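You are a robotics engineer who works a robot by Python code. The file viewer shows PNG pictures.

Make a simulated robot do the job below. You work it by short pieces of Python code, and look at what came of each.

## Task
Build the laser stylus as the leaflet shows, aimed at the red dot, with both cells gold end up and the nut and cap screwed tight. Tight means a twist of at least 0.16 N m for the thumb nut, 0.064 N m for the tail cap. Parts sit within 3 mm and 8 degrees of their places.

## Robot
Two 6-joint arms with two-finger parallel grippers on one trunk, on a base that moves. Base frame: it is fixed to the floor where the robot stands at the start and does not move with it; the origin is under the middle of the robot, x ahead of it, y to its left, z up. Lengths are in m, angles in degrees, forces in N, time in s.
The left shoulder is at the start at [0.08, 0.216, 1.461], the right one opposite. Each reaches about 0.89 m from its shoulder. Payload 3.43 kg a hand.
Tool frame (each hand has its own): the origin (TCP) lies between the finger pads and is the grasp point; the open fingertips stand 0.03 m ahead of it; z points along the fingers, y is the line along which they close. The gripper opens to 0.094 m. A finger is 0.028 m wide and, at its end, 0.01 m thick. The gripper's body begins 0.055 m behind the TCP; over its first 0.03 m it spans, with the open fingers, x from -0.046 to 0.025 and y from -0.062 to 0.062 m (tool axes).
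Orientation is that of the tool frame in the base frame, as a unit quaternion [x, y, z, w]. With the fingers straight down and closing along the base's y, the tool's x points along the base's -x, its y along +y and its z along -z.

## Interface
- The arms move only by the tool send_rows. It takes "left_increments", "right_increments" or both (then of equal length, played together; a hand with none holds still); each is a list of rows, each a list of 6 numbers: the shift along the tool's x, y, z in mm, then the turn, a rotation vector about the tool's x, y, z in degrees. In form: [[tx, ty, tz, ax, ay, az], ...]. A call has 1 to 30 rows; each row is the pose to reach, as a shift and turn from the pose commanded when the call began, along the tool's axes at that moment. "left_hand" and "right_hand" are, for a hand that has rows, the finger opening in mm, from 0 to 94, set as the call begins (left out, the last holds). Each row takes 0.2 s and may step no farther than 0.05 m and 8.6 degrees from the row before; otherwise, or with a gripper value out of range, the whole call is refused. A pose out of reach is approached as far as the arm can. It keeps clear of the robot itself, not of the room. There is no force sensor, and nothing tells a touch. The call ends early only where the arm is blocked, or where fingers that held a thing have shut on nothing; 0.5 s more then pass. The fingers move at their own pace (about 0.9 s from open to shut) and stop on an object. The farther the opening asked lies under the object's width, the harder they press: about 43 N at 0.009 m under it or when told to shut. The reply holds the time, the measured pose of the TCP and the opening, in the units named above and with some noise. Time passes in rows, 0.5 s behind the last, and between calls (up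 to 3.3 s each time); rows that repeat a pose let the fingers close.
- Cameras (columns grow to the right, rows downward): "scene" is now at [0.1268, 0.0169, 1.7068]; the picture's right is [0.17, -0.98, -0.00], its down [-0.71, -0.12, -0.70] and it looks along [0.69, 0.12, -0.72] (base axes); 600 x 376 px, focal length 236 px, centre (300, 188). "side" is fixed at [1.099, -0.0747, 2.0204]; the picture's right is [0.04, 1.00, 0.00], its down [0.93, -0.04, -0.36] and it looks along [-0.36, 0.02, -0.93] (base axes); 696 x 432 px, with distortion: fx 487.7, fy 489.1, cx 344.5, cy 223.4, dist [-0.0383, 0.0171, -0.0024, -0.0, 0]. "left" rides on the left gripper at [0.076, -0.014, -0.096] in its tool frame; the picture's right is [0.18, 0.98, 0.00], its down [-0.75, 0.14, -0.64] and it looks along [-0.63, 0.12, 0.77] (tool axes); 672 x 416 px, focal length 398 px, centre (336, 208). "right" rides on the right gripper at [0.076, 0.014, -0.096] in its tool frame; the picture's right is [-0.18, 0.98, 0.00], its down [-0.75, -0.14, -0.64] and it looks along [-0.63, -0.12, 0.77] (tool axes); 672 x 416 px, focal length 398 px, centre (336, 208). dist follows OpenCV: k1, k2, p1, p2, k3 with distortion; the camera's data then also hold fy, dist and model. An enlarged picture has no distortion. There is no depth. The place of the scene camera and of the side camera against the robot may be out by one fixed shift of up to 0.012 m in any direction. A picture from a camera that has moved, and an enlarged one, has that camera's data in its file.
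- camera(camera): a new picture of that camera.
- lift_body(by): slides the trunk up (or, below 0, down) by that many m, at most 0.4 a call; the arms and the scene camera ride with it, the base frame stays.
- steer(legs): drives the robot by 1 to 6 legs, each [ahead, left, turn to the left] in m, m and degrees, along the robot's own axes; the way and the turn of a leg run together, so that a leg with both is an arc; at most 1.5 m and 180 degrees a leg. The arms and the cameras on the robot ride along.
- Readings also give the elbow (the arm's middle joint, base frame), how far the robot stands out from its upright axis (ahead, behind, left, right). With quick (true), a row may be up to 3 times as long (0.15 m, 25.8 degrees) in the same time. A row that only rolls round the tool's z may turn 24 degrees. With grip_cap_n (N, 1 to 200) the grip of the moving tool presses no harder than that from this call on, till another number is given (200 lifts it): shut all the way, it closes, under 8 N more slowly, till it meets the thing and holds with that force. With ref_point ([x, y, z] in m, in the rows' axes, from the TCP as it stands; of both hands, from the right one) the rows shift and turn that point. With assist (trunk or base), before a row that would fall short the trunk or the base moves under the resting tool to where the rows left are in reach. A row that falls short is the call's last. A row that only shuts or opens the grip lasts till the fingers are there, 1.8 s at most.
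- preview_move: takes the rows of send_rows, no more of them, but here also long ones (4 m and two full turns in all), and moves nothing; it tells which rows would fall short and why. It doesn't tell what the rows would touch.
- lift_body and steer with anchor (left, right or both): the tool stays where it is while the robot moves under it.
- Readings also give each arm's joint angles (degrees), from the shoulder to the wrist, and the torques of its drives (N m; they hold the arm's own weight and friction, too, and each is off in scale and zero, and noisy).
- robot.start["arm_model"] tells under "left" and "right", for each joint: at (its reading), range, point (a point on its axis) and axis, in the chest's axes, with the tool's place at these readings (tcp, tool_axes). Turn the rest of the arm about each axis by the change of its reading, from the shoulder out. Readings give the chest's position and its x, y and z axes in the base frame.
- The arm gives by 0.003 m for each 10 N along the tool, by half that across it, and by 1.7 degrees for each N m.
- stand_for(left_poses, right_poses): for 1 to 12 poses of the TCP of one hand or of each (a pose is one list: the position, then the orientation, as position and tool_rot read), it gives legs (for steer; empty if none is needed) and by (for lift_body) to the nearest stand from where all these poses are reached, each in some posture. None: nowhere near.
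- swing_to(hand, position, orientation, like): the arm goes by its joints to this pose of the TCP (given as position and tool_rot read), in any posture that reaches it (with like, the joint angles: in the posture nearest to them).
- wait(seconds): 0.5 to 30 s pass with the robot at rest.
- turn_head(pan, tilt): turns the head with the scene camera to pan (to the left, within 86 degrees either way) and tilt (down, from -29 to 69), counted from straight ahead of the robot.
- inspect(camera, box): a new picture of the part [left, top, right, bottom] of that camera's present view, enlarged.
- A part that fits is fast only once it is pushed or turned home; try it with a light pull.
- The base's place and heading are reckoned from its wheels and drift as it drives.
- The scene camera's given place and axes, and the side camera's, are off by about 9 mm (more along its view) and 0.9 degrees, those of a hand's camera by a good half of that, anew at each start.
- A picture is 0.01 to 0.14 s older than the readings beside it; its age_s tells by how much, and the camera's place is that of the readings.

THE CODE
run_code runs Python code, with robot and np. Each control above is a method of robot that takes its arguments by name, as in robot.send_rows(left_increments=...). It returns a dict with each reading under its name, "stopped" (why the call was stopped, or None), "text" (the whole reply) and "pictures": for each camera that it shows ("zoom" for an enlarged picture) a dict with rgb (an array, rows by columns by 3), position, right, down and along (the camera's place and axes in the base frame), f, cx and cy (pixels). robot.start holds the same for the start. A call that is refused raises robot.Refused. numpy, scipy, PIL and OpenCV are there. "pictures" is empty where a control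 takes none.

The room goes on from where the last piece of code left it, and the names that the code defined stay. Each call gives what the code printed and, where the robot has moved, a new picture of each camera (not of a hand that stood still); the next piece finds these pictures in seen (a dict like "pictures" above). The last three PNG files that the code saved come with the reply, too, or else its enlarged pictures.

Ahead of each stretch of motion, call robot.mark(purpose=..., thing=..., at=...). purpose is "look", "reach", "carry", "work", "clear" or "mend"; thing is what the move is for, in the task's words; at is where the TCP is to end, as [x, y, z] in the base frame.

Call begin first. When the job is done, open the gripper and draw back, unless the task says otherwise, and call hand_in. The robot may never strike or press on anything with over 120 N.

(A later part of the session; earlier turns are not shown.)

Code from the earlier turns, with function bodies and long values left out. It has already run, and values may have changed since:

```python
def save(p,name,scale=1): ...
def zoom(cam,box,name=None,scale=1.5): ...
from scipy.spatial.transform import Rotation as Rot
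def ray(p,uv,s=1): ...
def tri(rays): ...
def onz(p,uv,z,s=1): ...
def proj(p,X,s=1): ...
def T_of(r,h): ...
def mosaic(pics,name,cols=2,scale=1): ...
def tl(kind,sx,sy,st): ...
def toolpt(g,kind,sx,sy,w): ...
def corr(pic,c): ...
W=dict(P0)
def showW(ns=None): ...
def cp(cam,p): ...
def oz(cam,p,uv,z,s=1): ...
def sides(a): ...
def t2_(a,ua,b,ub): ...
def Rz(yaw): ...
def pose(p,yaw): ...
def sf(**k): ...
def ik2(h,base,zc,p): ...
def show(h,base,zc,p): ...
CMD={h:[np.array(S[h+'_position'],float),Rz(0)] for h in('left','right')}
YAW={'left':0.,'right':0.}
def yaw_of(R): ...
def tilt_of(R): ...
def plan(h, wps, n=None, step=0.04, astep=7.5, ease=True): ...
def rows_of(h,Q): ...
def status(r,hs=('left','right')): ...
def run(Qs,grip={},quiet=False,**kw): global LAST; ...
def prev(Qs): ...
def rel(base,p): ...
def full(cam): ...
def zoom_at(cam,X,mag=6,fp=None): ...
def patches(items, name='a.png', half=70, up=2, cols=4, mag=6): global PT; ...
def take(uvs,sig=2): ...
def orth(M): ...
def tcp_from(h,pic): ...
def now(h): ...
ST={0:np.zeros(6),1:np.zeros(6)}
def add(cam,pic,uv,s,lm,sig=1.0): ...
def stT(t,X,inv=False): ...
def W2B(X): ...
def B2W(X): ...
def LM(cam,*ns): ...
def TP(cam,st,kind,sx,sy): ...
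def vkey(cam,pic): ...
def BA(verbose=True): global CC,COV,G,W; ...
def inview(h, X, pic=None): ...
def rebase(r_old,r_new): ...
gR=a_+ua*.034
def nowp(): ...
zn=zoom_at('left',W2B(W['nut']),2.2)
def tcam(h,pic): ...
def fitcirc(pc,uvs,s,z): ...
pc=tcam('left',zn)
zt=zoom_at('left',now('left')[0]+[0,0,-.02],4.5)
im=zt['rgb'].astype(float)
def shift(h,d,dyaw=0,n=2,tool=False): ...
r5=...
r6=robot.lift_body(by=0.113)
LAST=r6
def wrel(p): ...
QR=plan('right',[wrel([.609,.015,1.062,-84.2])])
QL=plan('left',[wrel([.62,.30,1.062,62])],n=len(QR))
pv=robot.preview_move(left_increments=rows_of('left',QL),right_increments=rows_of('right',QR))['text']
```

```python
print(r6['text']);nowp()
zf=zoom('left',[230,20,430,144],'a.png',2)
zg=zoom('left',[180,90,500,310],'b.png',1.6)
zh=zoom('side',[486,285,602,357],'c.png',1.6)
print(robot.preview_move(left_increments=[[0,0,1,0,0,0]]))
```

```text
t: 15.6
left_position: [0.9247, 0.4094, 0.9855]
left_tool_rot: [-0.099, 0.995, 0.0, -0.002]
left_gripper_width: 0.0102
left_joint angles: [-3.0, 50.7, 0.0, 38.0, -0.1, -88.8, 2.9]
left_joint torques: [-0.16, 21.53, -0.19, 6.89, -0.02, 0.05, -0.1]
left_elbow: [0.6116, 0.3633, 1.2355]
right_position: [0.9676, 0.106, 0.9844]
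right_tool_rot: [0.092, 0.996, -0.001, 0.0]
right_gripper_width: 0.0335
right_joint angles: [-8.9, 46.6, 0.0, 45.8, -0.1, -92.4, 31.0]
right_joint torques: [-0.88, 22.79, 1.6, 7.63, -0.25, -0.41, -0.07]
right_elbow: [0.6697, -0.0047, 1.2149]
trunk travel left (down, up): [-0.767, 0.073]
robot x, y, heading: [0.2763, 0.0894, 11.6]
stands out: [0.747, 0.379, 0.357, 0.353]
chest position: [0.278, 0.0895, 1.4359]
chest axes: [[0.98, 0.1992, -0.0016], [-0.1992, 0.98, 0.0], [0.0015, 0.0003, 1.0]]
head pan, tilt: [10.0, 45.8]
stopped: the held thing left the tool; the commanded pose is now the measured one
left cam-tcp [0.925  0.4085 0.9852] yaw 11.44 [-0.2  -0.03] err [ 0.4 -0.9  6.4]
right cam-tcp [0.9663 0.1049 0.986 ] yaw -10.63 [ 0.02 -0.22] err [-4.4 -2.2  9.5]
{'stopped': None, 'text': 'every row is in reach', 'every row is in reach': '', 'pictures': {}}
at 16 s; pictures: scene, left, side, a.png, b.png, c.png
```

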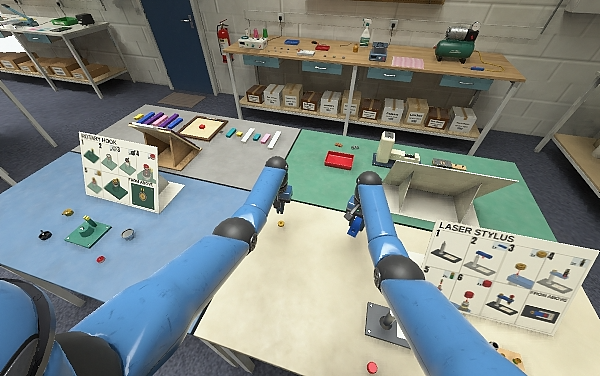

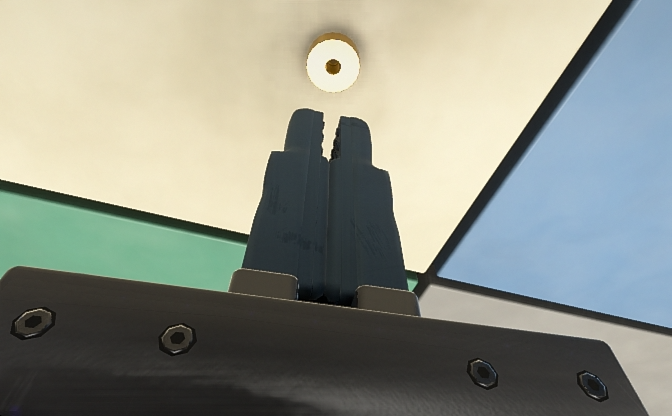

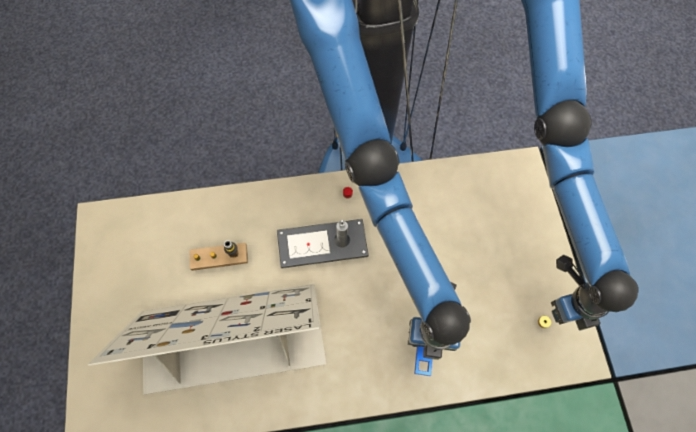

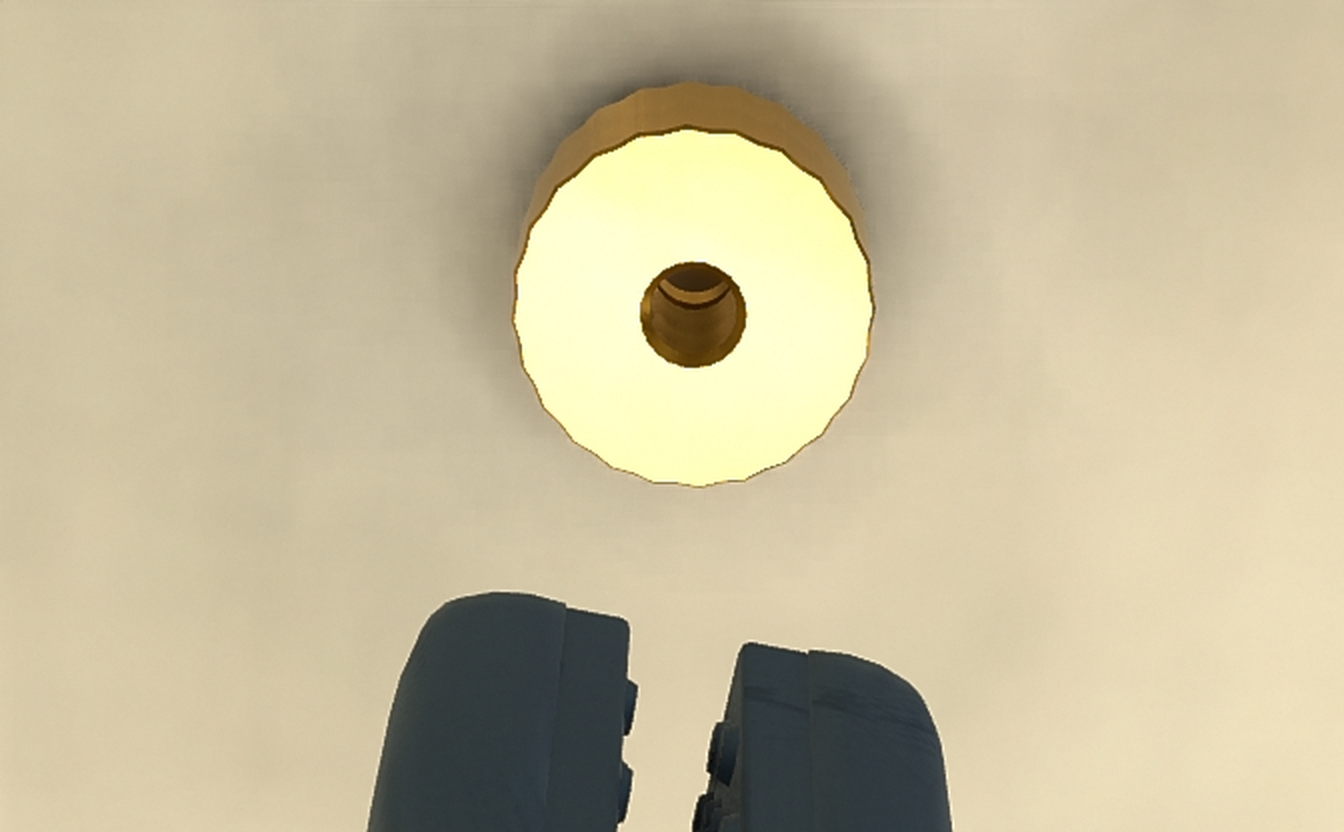

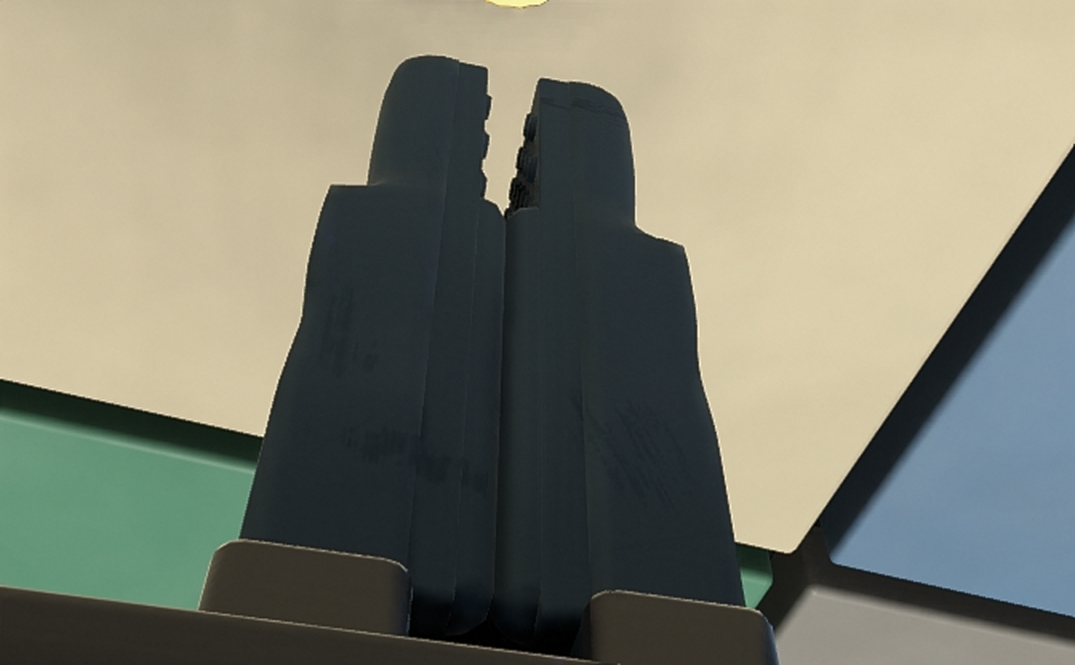

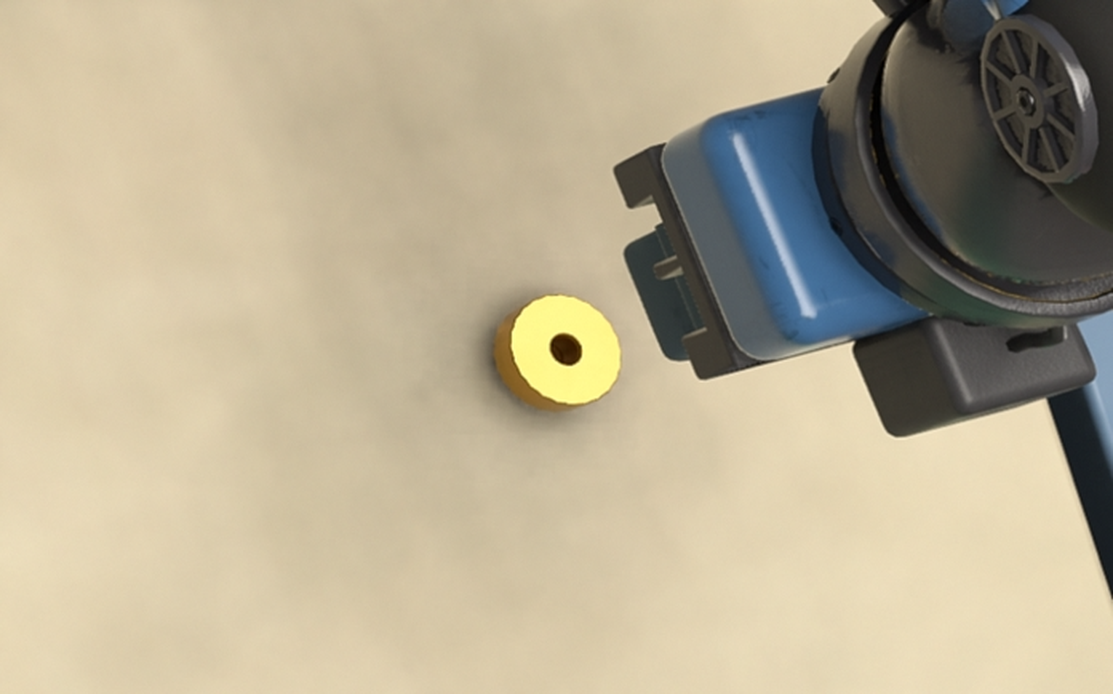

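```python
print(full('scene')['position'])
def resync(h):
    p,R=now(h);p2,R2=T_of(LAST,h);R=Rot.concatenate([R,R2]).mean();CMD[h]=[(p+p2)/2,R];y=yaw_of(R);YAW[h]=y+360*round((YAW[h]-y)/360)
for h in CMD: resync(h)
robot.mark(purpose='mend',thing='thumb nut',at=[0.924,0.4107,0.8915])
r7=robot.lift_body(by=-0.06);LAST=r7
for h in CMD: CMD[h][0]=CMD[h][0]+[0,0,-.06]
status(r7);nowp()
zn=zoom_at('left',W2B(W['nut']),3);save(zn,'a.png',2)
```

```text
[0.3971 0.1318 1.6826]
t 17.1 stopped None base [0.2763, 0.0894, 11.6] chest [0.275, 0.0894, 1.3751]
left [0.9252 0.4087 0.9259] yaw 11.36 tilt [-0.23 -0.02] err [ 0.3 -0.3  0.5] w 0.0001 
   q [-3.0, 50.9, 0.0, 37.9, -0.1, -88.9, 2.9] tq [-0.57, 21.5, -0.19, 6.41, 0.0, 0.06, -0.06]
right [0.9674 0.1058 0.9261] yaw -10.55 tilt [-0.01 -0.11] err [0.4 0.4 0.9] w 0.0335 
   q [-8.9, 46.6, 0.0, 45.9, -0.1, -92.5, 31.0] tq [-0.89, 22.31, 0.81, 7.35, -0.2, -0.4, -0.17]
left cam-tcp [0.9244 0.4086 0.9277] yaw 11.50 [-0.29  0.11] err [-0.4 -0.3  2.3]
right cam-tcp [0.967  0.1061 0.9255] yaw -10.66 [ 0.02 -0.12] err [0.  0.7 0.3]
at 17 s; pictures: scene, right, left, side, a.png
```

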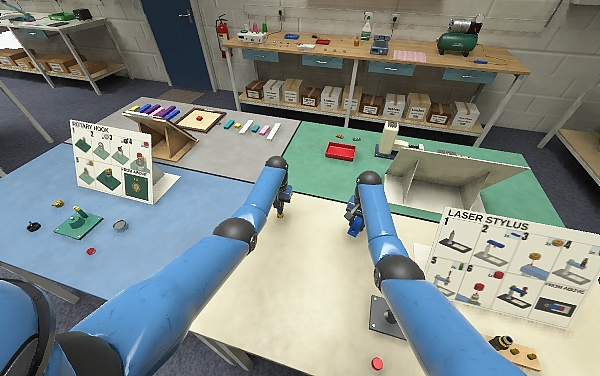

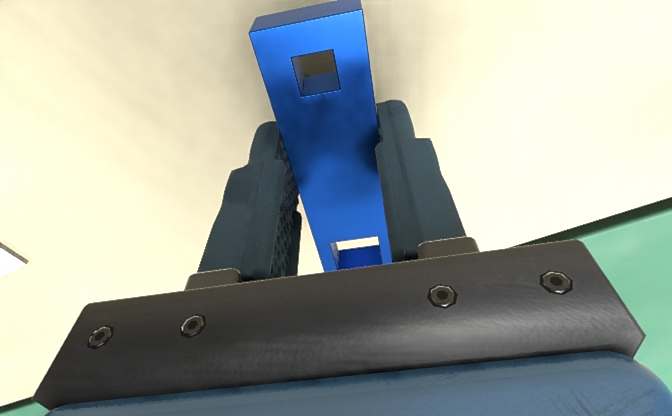

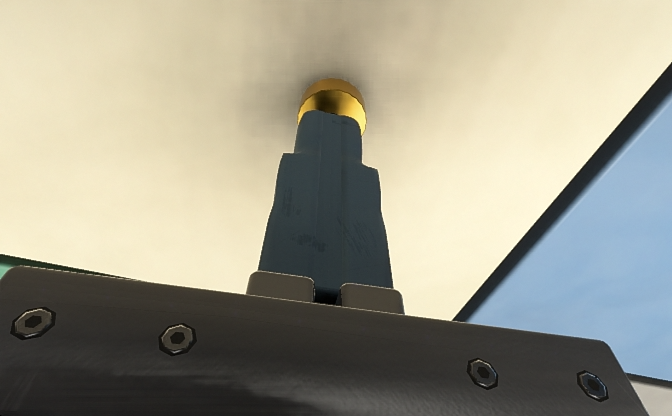

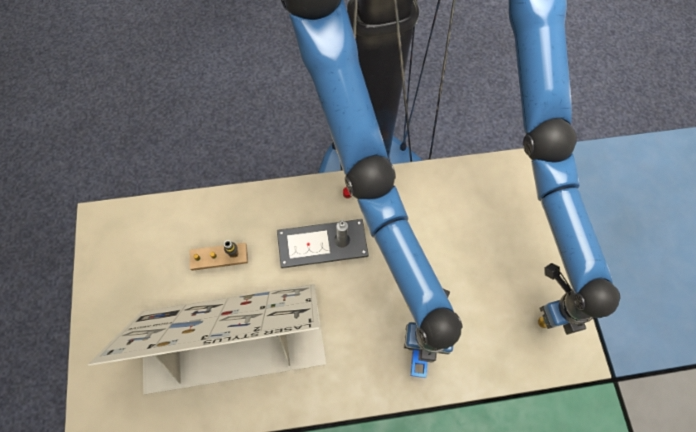

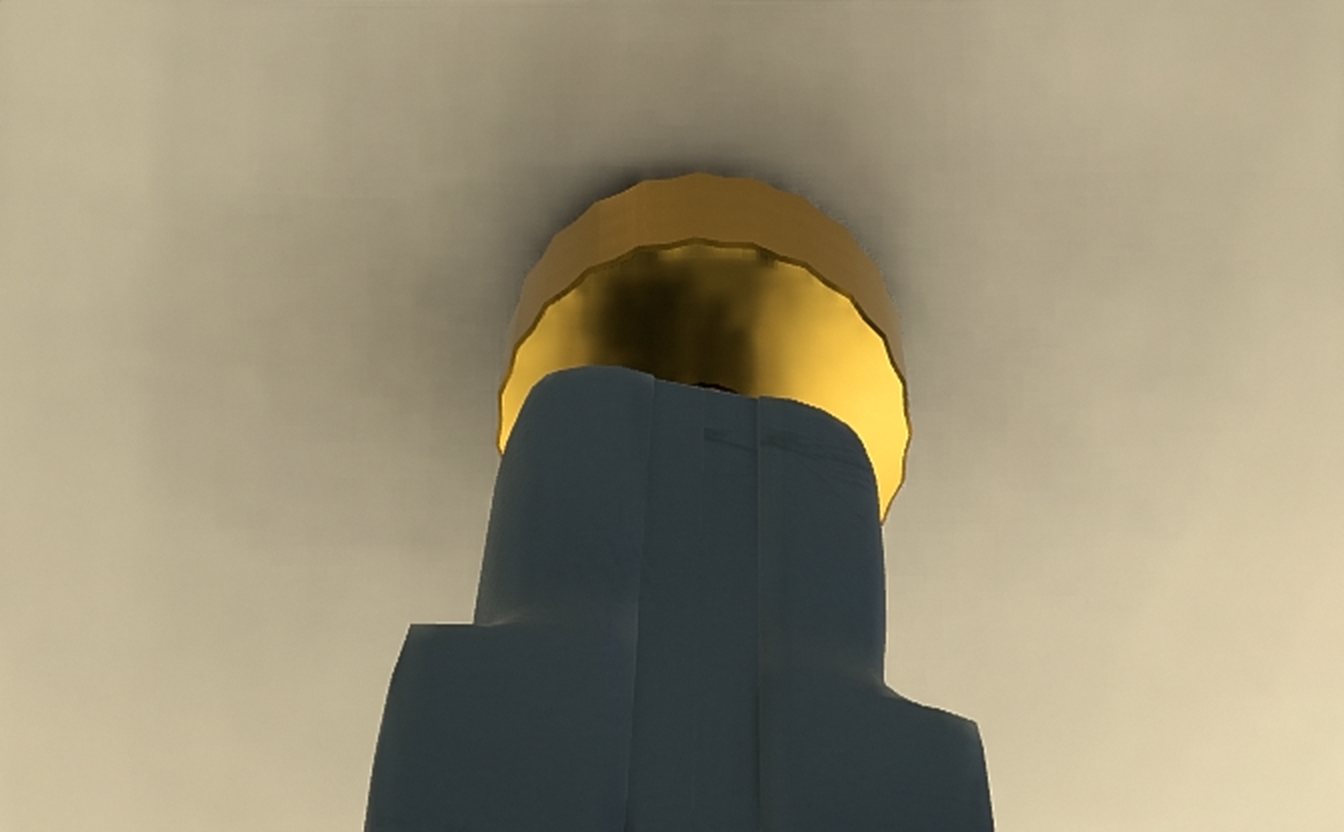

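```python
pts=[(497,441),(500,391),(516,341),(547,299),(589,266),(641,246),(699,238),(756,244),(809,263),(853,295),(886,336),(906,384),(913,434),(906,484)]
for z in(.048,.05,.052): x,e=fitcirc(tcam('left',zn),pts,2,z);print(z,(x*1000).round(2),e)
def circ_known(pc,pts,s,r,z0):
    (xa,_),(xb,_)=fitcirc(pc,pts,s,z0-.002),fitcirc(pc,pts,s,z0+.002);t=(r-xa[2])/(xb[2]-xa[2]);x=xa+t*(xb-xa);return np.array([x[0],x[1],z0-.002+.004*t])
nt=circ_known(tcam('left',zn),pts,2,.0139,.05);print(nt)
tg=CMD['left'][0]+CMD['left'][1].apply(nt)+[0,0,.0168];print(tg)
p0=CMD['left'][0];fr=[.03,.1,.2,.35,.6,.85,1]
QL=np.array([list(p0+(tg-p0)*[min(1,2.5*f),min(1,2.5*f),f])+[YAW['left']] for f in fr])
pv=robot.preview_move(left_increments=rows_of('left',QL))['text'];print(pv)
if 'every row' in pv:
    r8=run({'left':QL},grip={'left':48},grip_cap_n=200);nowp()
    zn=zoom('left',[230,95,430,219],'a.png',2)
```

```text
0.048 [ 1.27  2.11 13.58] 0.0001216793412333033
0.05 [ 0.23  2.28 13.77] 0.00012340990596959416
0.052 [-0.81  2.45 13.96] 0.00012514047576970763
[-0.0004711   0.0023977   0.05135278]
[0.92466556 0.41137237 0.89081511]
every row is in reach
t 18.9 stopped None base [0.2762, 0.0894, 11.6] chest [0.2755, 0.0895, 1.3751]
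left [0.9251 0.412  0.8909] yaw 11.36 tilt [-0.01  0.11] err [0.4 0.6 0.1] w 0.0483 
   q [-2.7, 53.9, 0.0, 25.4, -0.2, -79.2, 2.7] tq [-0.48, 21.27, -0.18, 6.64, 0.02, -0.09, -0.07]
left cam-tcp [0.9247 0.4127 0.892 ] yaw 11.45 [0.01 0.22] err [0.  1.4 1.2]
right cam-tcp [0.9666 0.1046 0.9245] yaw -10.62 [ 0.   -0.09] err [-0.4 -0.8 -0.7]
at 19 s; pictures: scene, left, side, a.png
```

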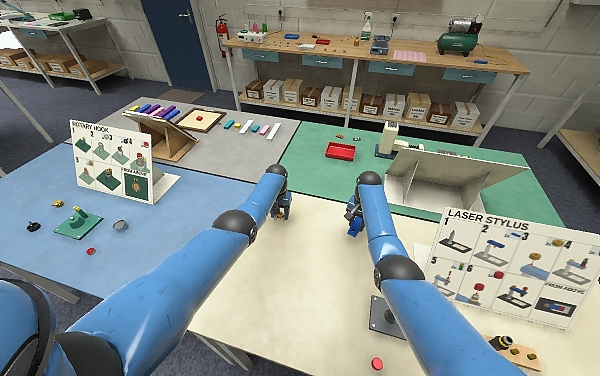

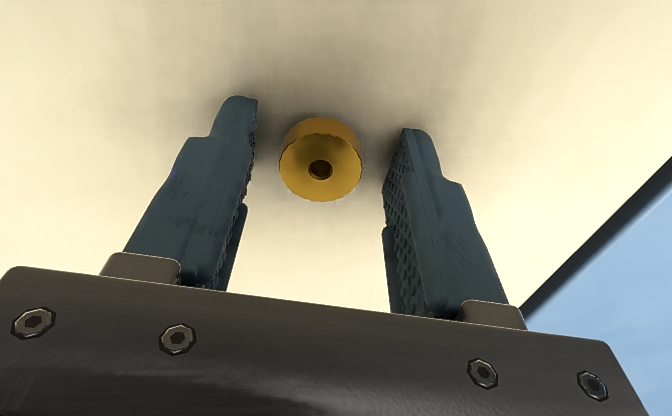

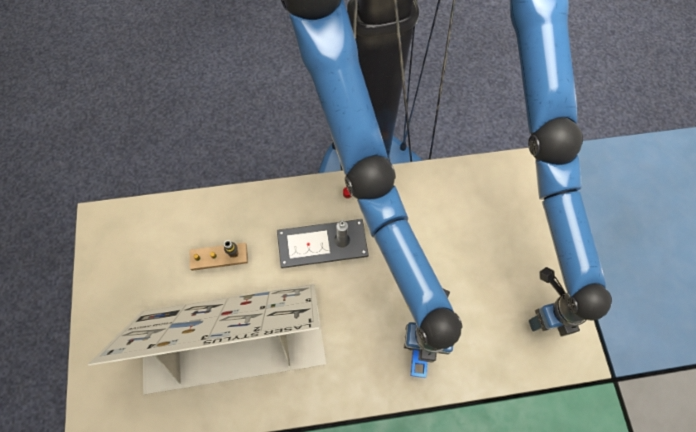

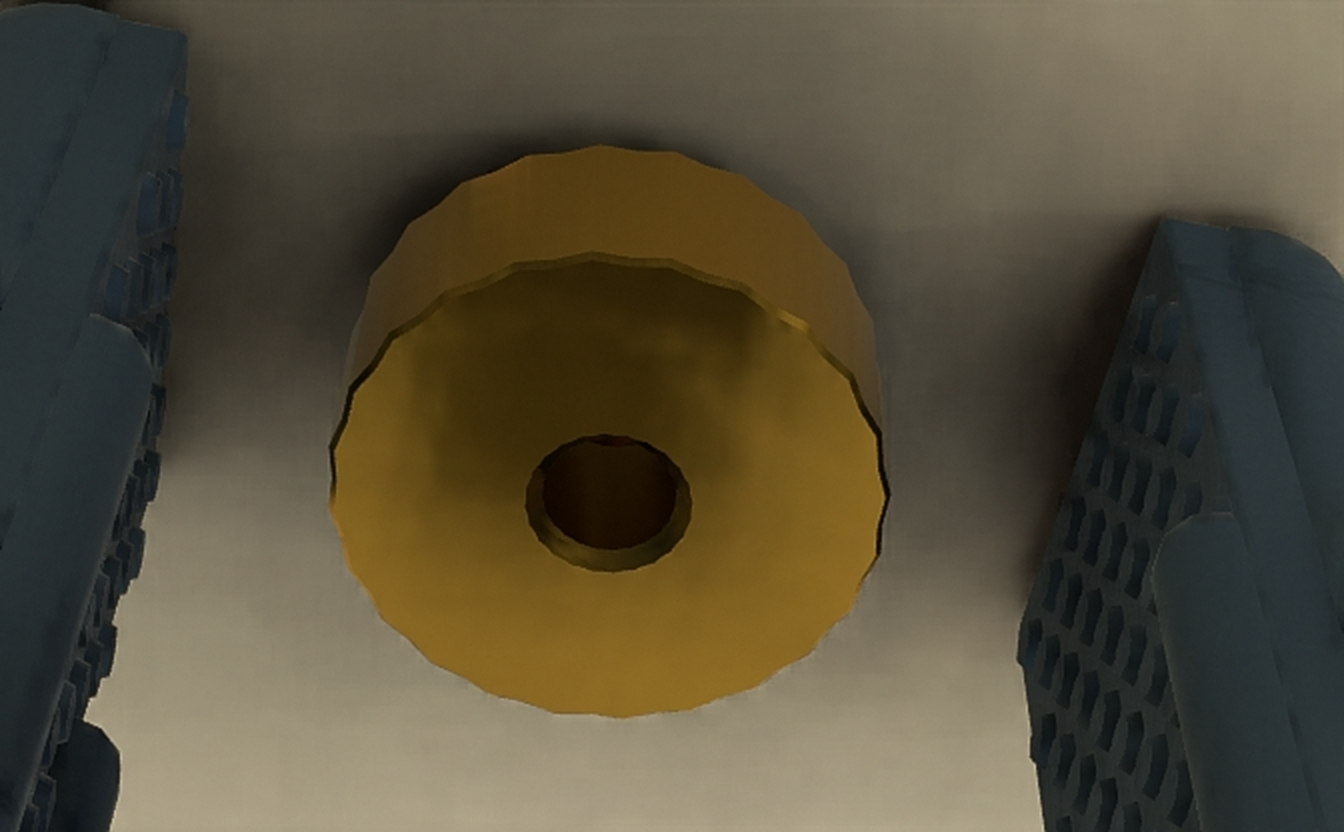

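```python
pts=[(329,505),(330,446),(348,387),(387,334),(442,292),(513,263),(593,251),(675,258),(748,282),(810,321),(855,372),(882,431),(891,494),(880,556),(853,611),(810,656),(755,688),(691,710),(622,718),(553,715),(488,695),(429,662),(380,617),(345,564)]
print(circ_known(tcam('left',zn),pts,2,.0139,.016)*1000)
r9=run({'left':shift('left',[0,-1.0,0],tool=True,n=1)},grip={'left':0});nowp()
zn2=zoom('left',[230,95,430,219],'a.png',2)
```

```text
[-0.05352394 -1.00424274 16.30078343]
t 20.0 stopped None base [0.2762, 0.0894, 11.6] chest [0.2754, 0.0895, 1.3751]
left [0.9246 0.4113 0.8923] yaw 11.36 tilt [-0.01  0.11] err [-0.3  0.9  1.5] w 0.0261 
   q [-2.9, 54.3, 0.0, 24.7, -0.2, -78.8, 2.9] tq [-0.54, 21.44, -0.36, 5.92, 0.06, 0.0, -0.06]
left cam-tcp [0.9247 0.4108 0.8926] yaw 11.46 [0.05 0.21] err [-0.1  0.4  1.8]
right cam-tcp [0.9665 0.1046 0.9247] yaw -10.62 [ 0.01 -0.09] err [-0.5 -0.8 -0.6]
at 20 s; pictures: scene, left, side, a.png
```

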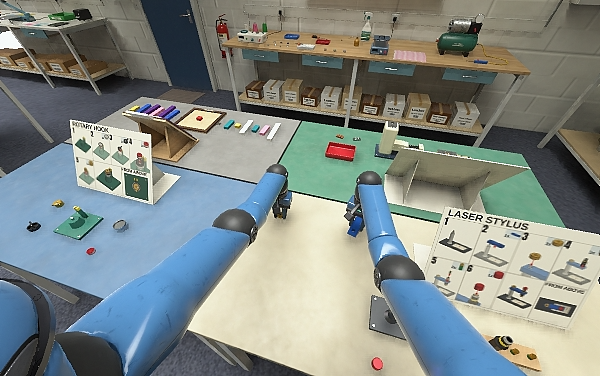

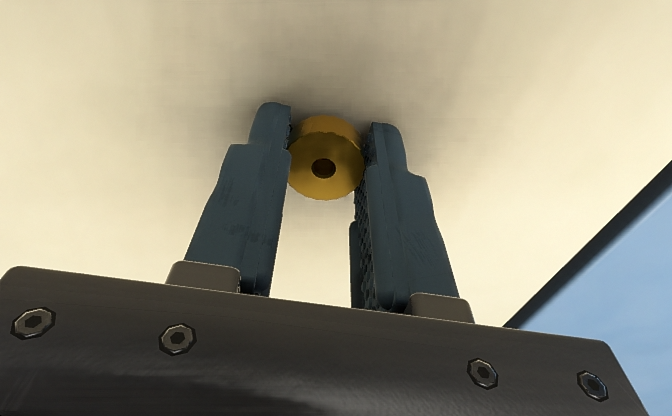

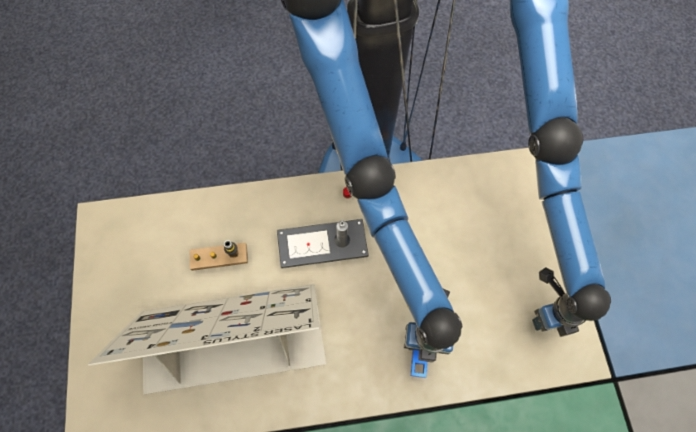

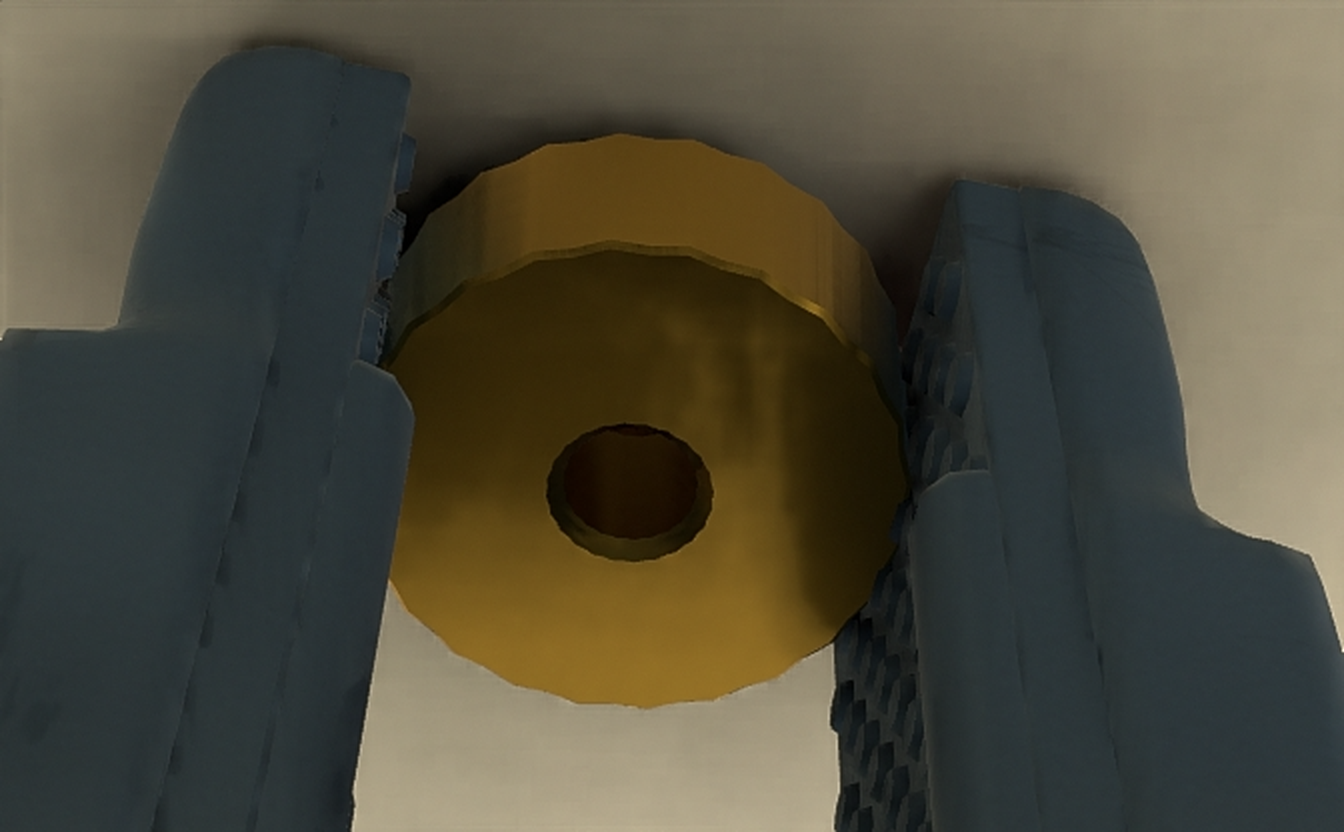

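```python
r10=run({'left':shift('left',[0,0,15],n=4)});nowp()
zn3=zoom('left',[230,95,430,219],'a.png',2)
```

```text
t 21.1 stopped None base [0.2762, 0.0894, 11.6] chest [0.2755, 0.0895, 1.3751]
left [0.9253 0.4116 0.9056] yaw 11.36 tilt [-0.01  0.11] err [ 0.4  1.2 -0.2] w 0.0261 
   q [-2.8, 52.2, 0.0, 31.7, -0.2, -83.7, 2.8] tq [-0.38, 21.88, -0.3, 6.29, 0.0, -0.03, -0.07]
left cam-tcp [0.9249 0.4118 0.9059] yaw 11.48 [0.06 0.21] err [0.1 1.4 0.1]
right cam-tcp [0.9667 0.1047 0.9246] yaw -10.62 [ 0.  -0.1] err [-0.3 -0.7 -0.7]
at 21 s; pictures: scene, left, side, a.png
```

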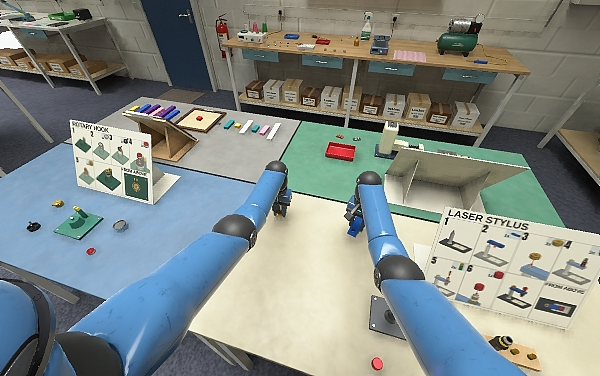

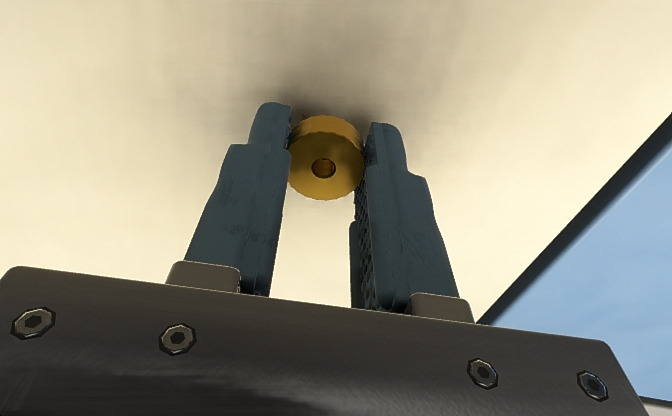

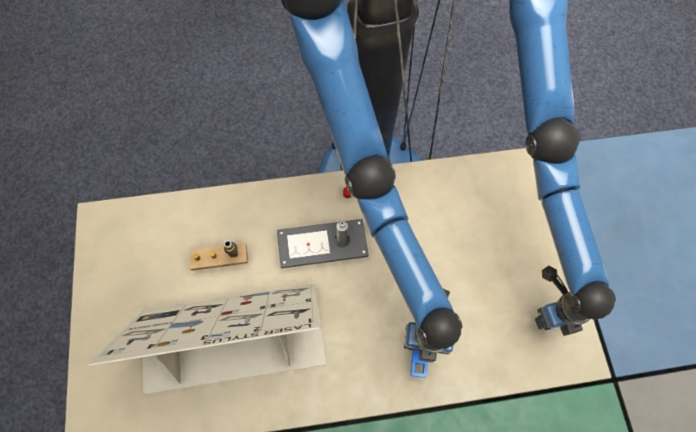

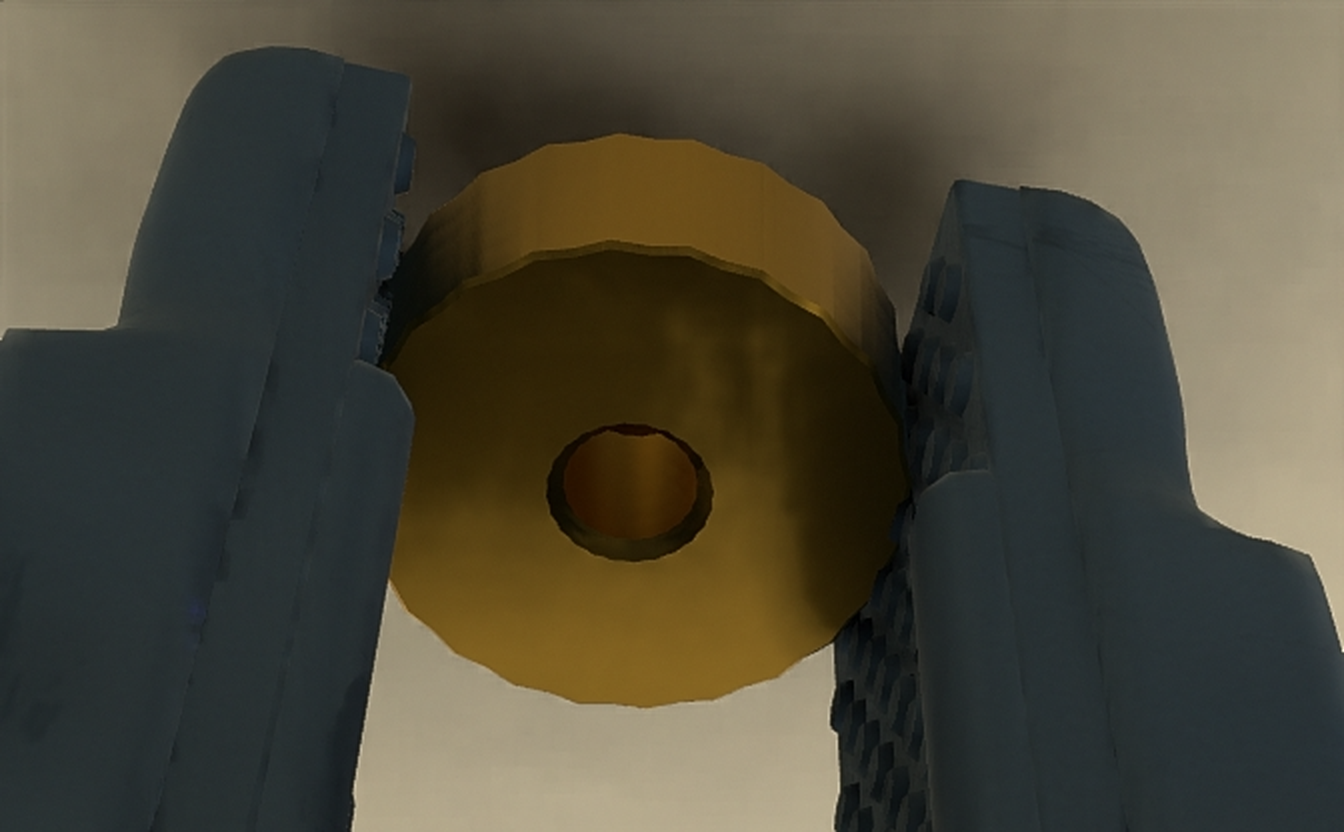

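```python
robot.mark(purpose='carry',thing='blue arm to the post (thumb nut rides along in the left hand)',at=[0.699,-0.095,1.002])
r11=robot.lift_body(by=0.09);LAST=r11
for h in CMD: CMD[h][0]=CMD[h][0]+[0,0,.09]
status(r11)
if not r11['stopped']:
    QR=plan('right',[wrel([.609,.015,1.062,-84.2])],n=14);QL=plan('left',[wrel([.62,.30,1.05,70])],n=len(QR))
    pv=robot.preview_move(left_increments=rows_of('left',QL),right_increments=rows_of('right',QR))['text'];print(pv)
    if 'every row' in pv: r12=run({'left':QL,'right':QR},grip_cap_n=200);nowp()
```

```text
t 22.8 stopped None base [0.2762, 0.0894, 11.6] chest [0.277, 0.0899, 1.4664]
left [0.9264 0.4114 0.9955] yaw 11.36 tilt [-0.01  0.11] err [ 1.5  1.  -0.3] w 0.0261 
   q [-2.8, 52.2, 0.0, 31.4, -0.2, -83.5, 2.8] tq [-0.38, 21.38, -0.06, 6.66, 0.05, -0.13, -0.06]
right [0.9678 0.1064 1.0164] yaw -10.55 tilt [ 0.1  -0.12] err [0.8 1.  1.2] w 0.0335 
   q [-8.9, 46.6, 0.0, 45.8, -0.1, -92.4, 31.0] tq [-1.62, 23.3, 1.34, 8.02, -0.19, -0.52, -0.23]
every row is in reach
t 26.1 stopped None base [0.2762, 0.0894, 11.6] chest [0.277, 0.0899, 1.4664]
left [0.8253 0.5073 1.0498] yaw 81.56 tilt [ 0.07 -0.09] err [ 0.5 -0.1 -0.2] w 0.0261 
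   q [8.9, 34.2, 0.0, 74.9, 0.1, -109.0, 61.2] tq [-0.27, 17.65, -0.51, 6.57, 0.01, 0.07, -0.1]
right [0.872  0.2262 1.0617] yaw -72.75 tilt [-0.09  0.07] err [ 1.2  0.3 -0.3] w 0.0332 
   q [-23.5, 40.6, 0.0, 65.5, 0.1, -106.2, 107.8] tq [-1.29, 21.57, 1.8, 7.43, -0.12, -0.42, -0.17]
left cam-tcp [0.8254 0.5064 1.0511] yaw 81.51 [0.13 0.06] err [ 0.6 -1.   1.1]
right cam-tcp [0.8715 0.2269 1.0632] yaw -72.62 [-0.22  0.03] err [0.7 1.  1.2]
at 26 s; pictures: scene, right, left, side
```

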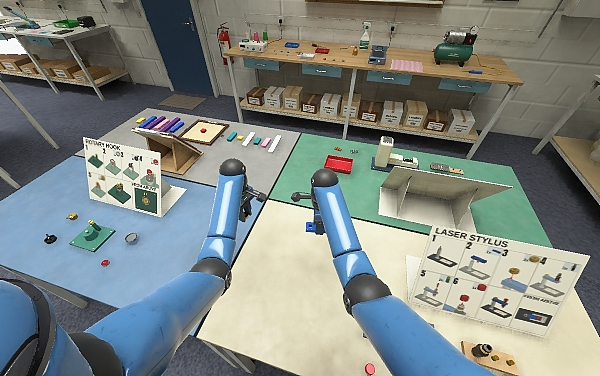

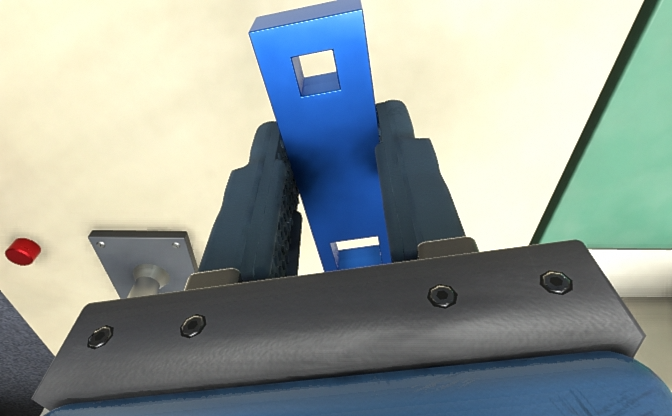

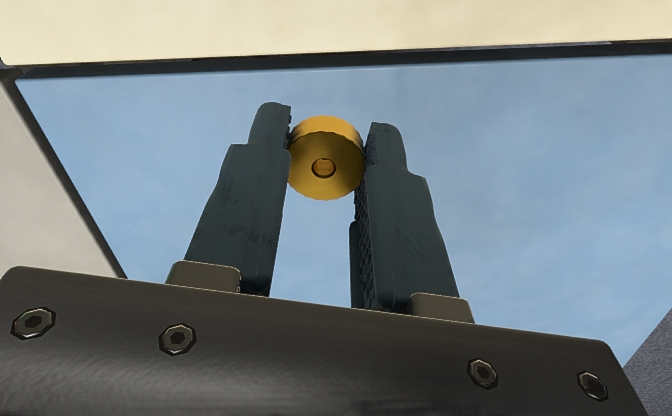

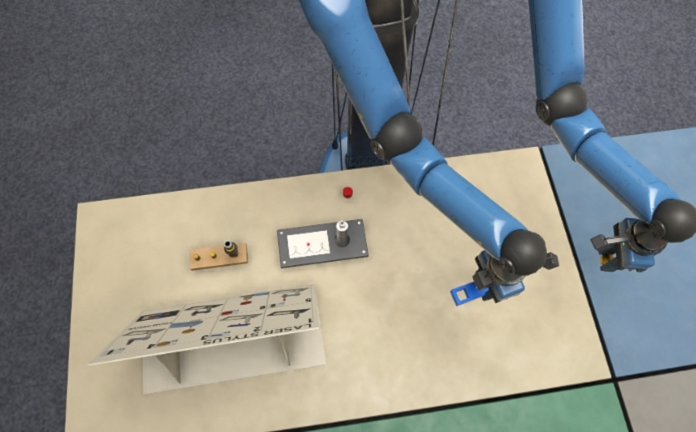

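```python
r13=robot.steer(legs=[[-0.2052,-0.1796,-11.6]]);LAST=r13;rebase(r12,r13);status(r13);nowp()
STAND=2;ST[2]=np.zeros(6)
patches(LM('scene','stud','sNL','sFL','pNL','cap','tNR')+LM('right','dot','pFR','pNR','sFR','sNR','pFL'),half=140,up=1)
```

```text
t 28.4 stopped None base [0.0855, -0.1079, -0.2] chest [0.0902, -0.1077, 1.4655]
left [0.7101 0.1887 1.0484] yaw 69.80 tilt [0. 0.] err [-0.8 -2.1 -0.7] w 0.0261 
   q [8.8, 34.2, 0.0, 74.9, -0.1, -108.9, 61.1] tq [-0.53, 18.77, -0.18, 6.55, 0.1, -0.06, 0.0]
right [ 0.6997 -0.0953  1.0599] yaw -84.25 tilt [-0.08  0.08] err [ 0.5 -1.1 -1.2] w 0.0332 
   q [-23.5, 40.6, 0.0, 65.5, 0.1, -106.1, 107.7] tq [-0.85, 21.84, 1.04, 7.02, -0.24, -0.42, -0.22]
left cam-tcp [0.7106 0.188  1.0491] yaw 69.88 [0.09 0.07] err [-0.3 -2.8  0. ]
right cam-tcp [ 0.7015 -0.0955  1.0614] yaw -84.27 [-0.14  0.  ] err [ 2.3 -1.4  0.3]
at 28 s; pictures: scene, right, left, side, a.png
```

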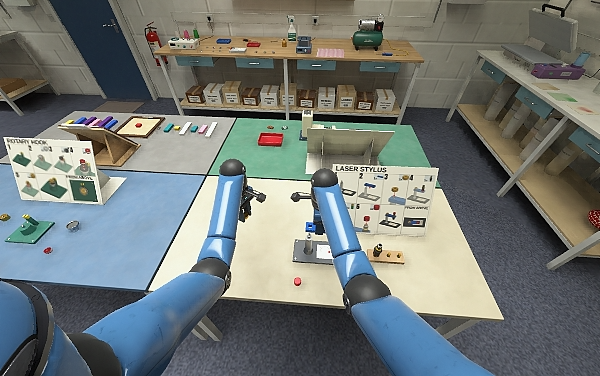

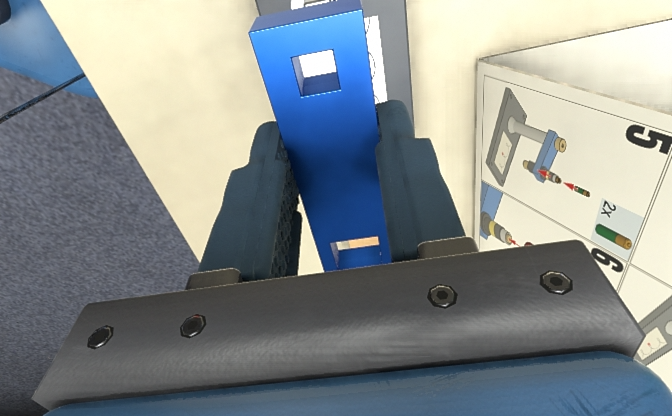

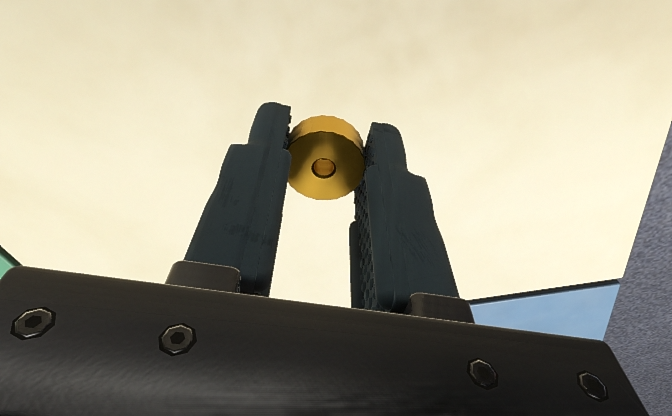

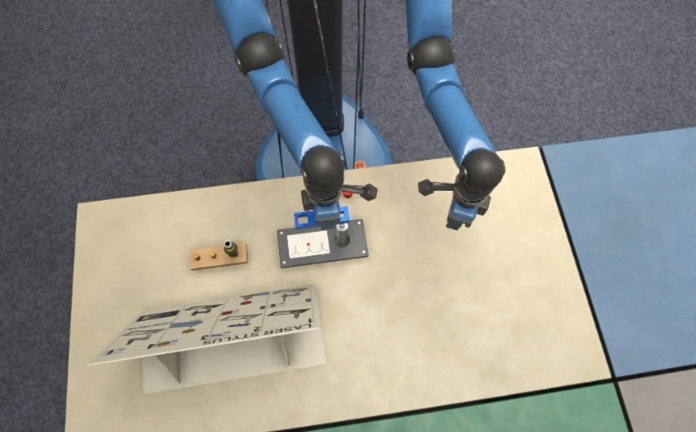

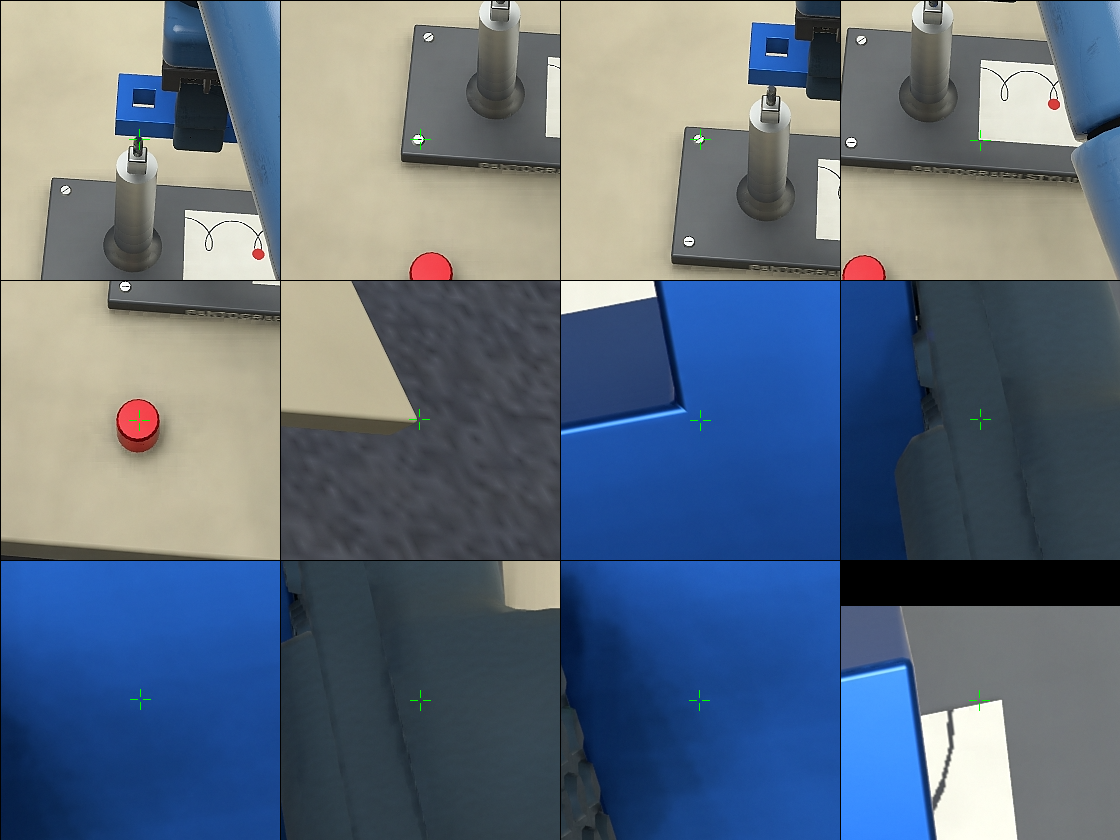

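```python
take([None]*5+[(418,420,2)]+[None]*5+[(1002,700,2)])
patches(LM('scene','stud','sNL','sFL','pNL','pFL','dot','cap','barrel','c1','c2','wNR','wFR'),half=35,up=4)
s1=zoom_at('scene',W['stud']+[0,-.01,.02],10);save(s1,'b.png',2)
d1=zoom_at('side',W['stud']+[0,-.04,.03],8);save(d1,'c.png',2)
```

```text
at 28 s; pictures: a.png, b.png, c.png
```

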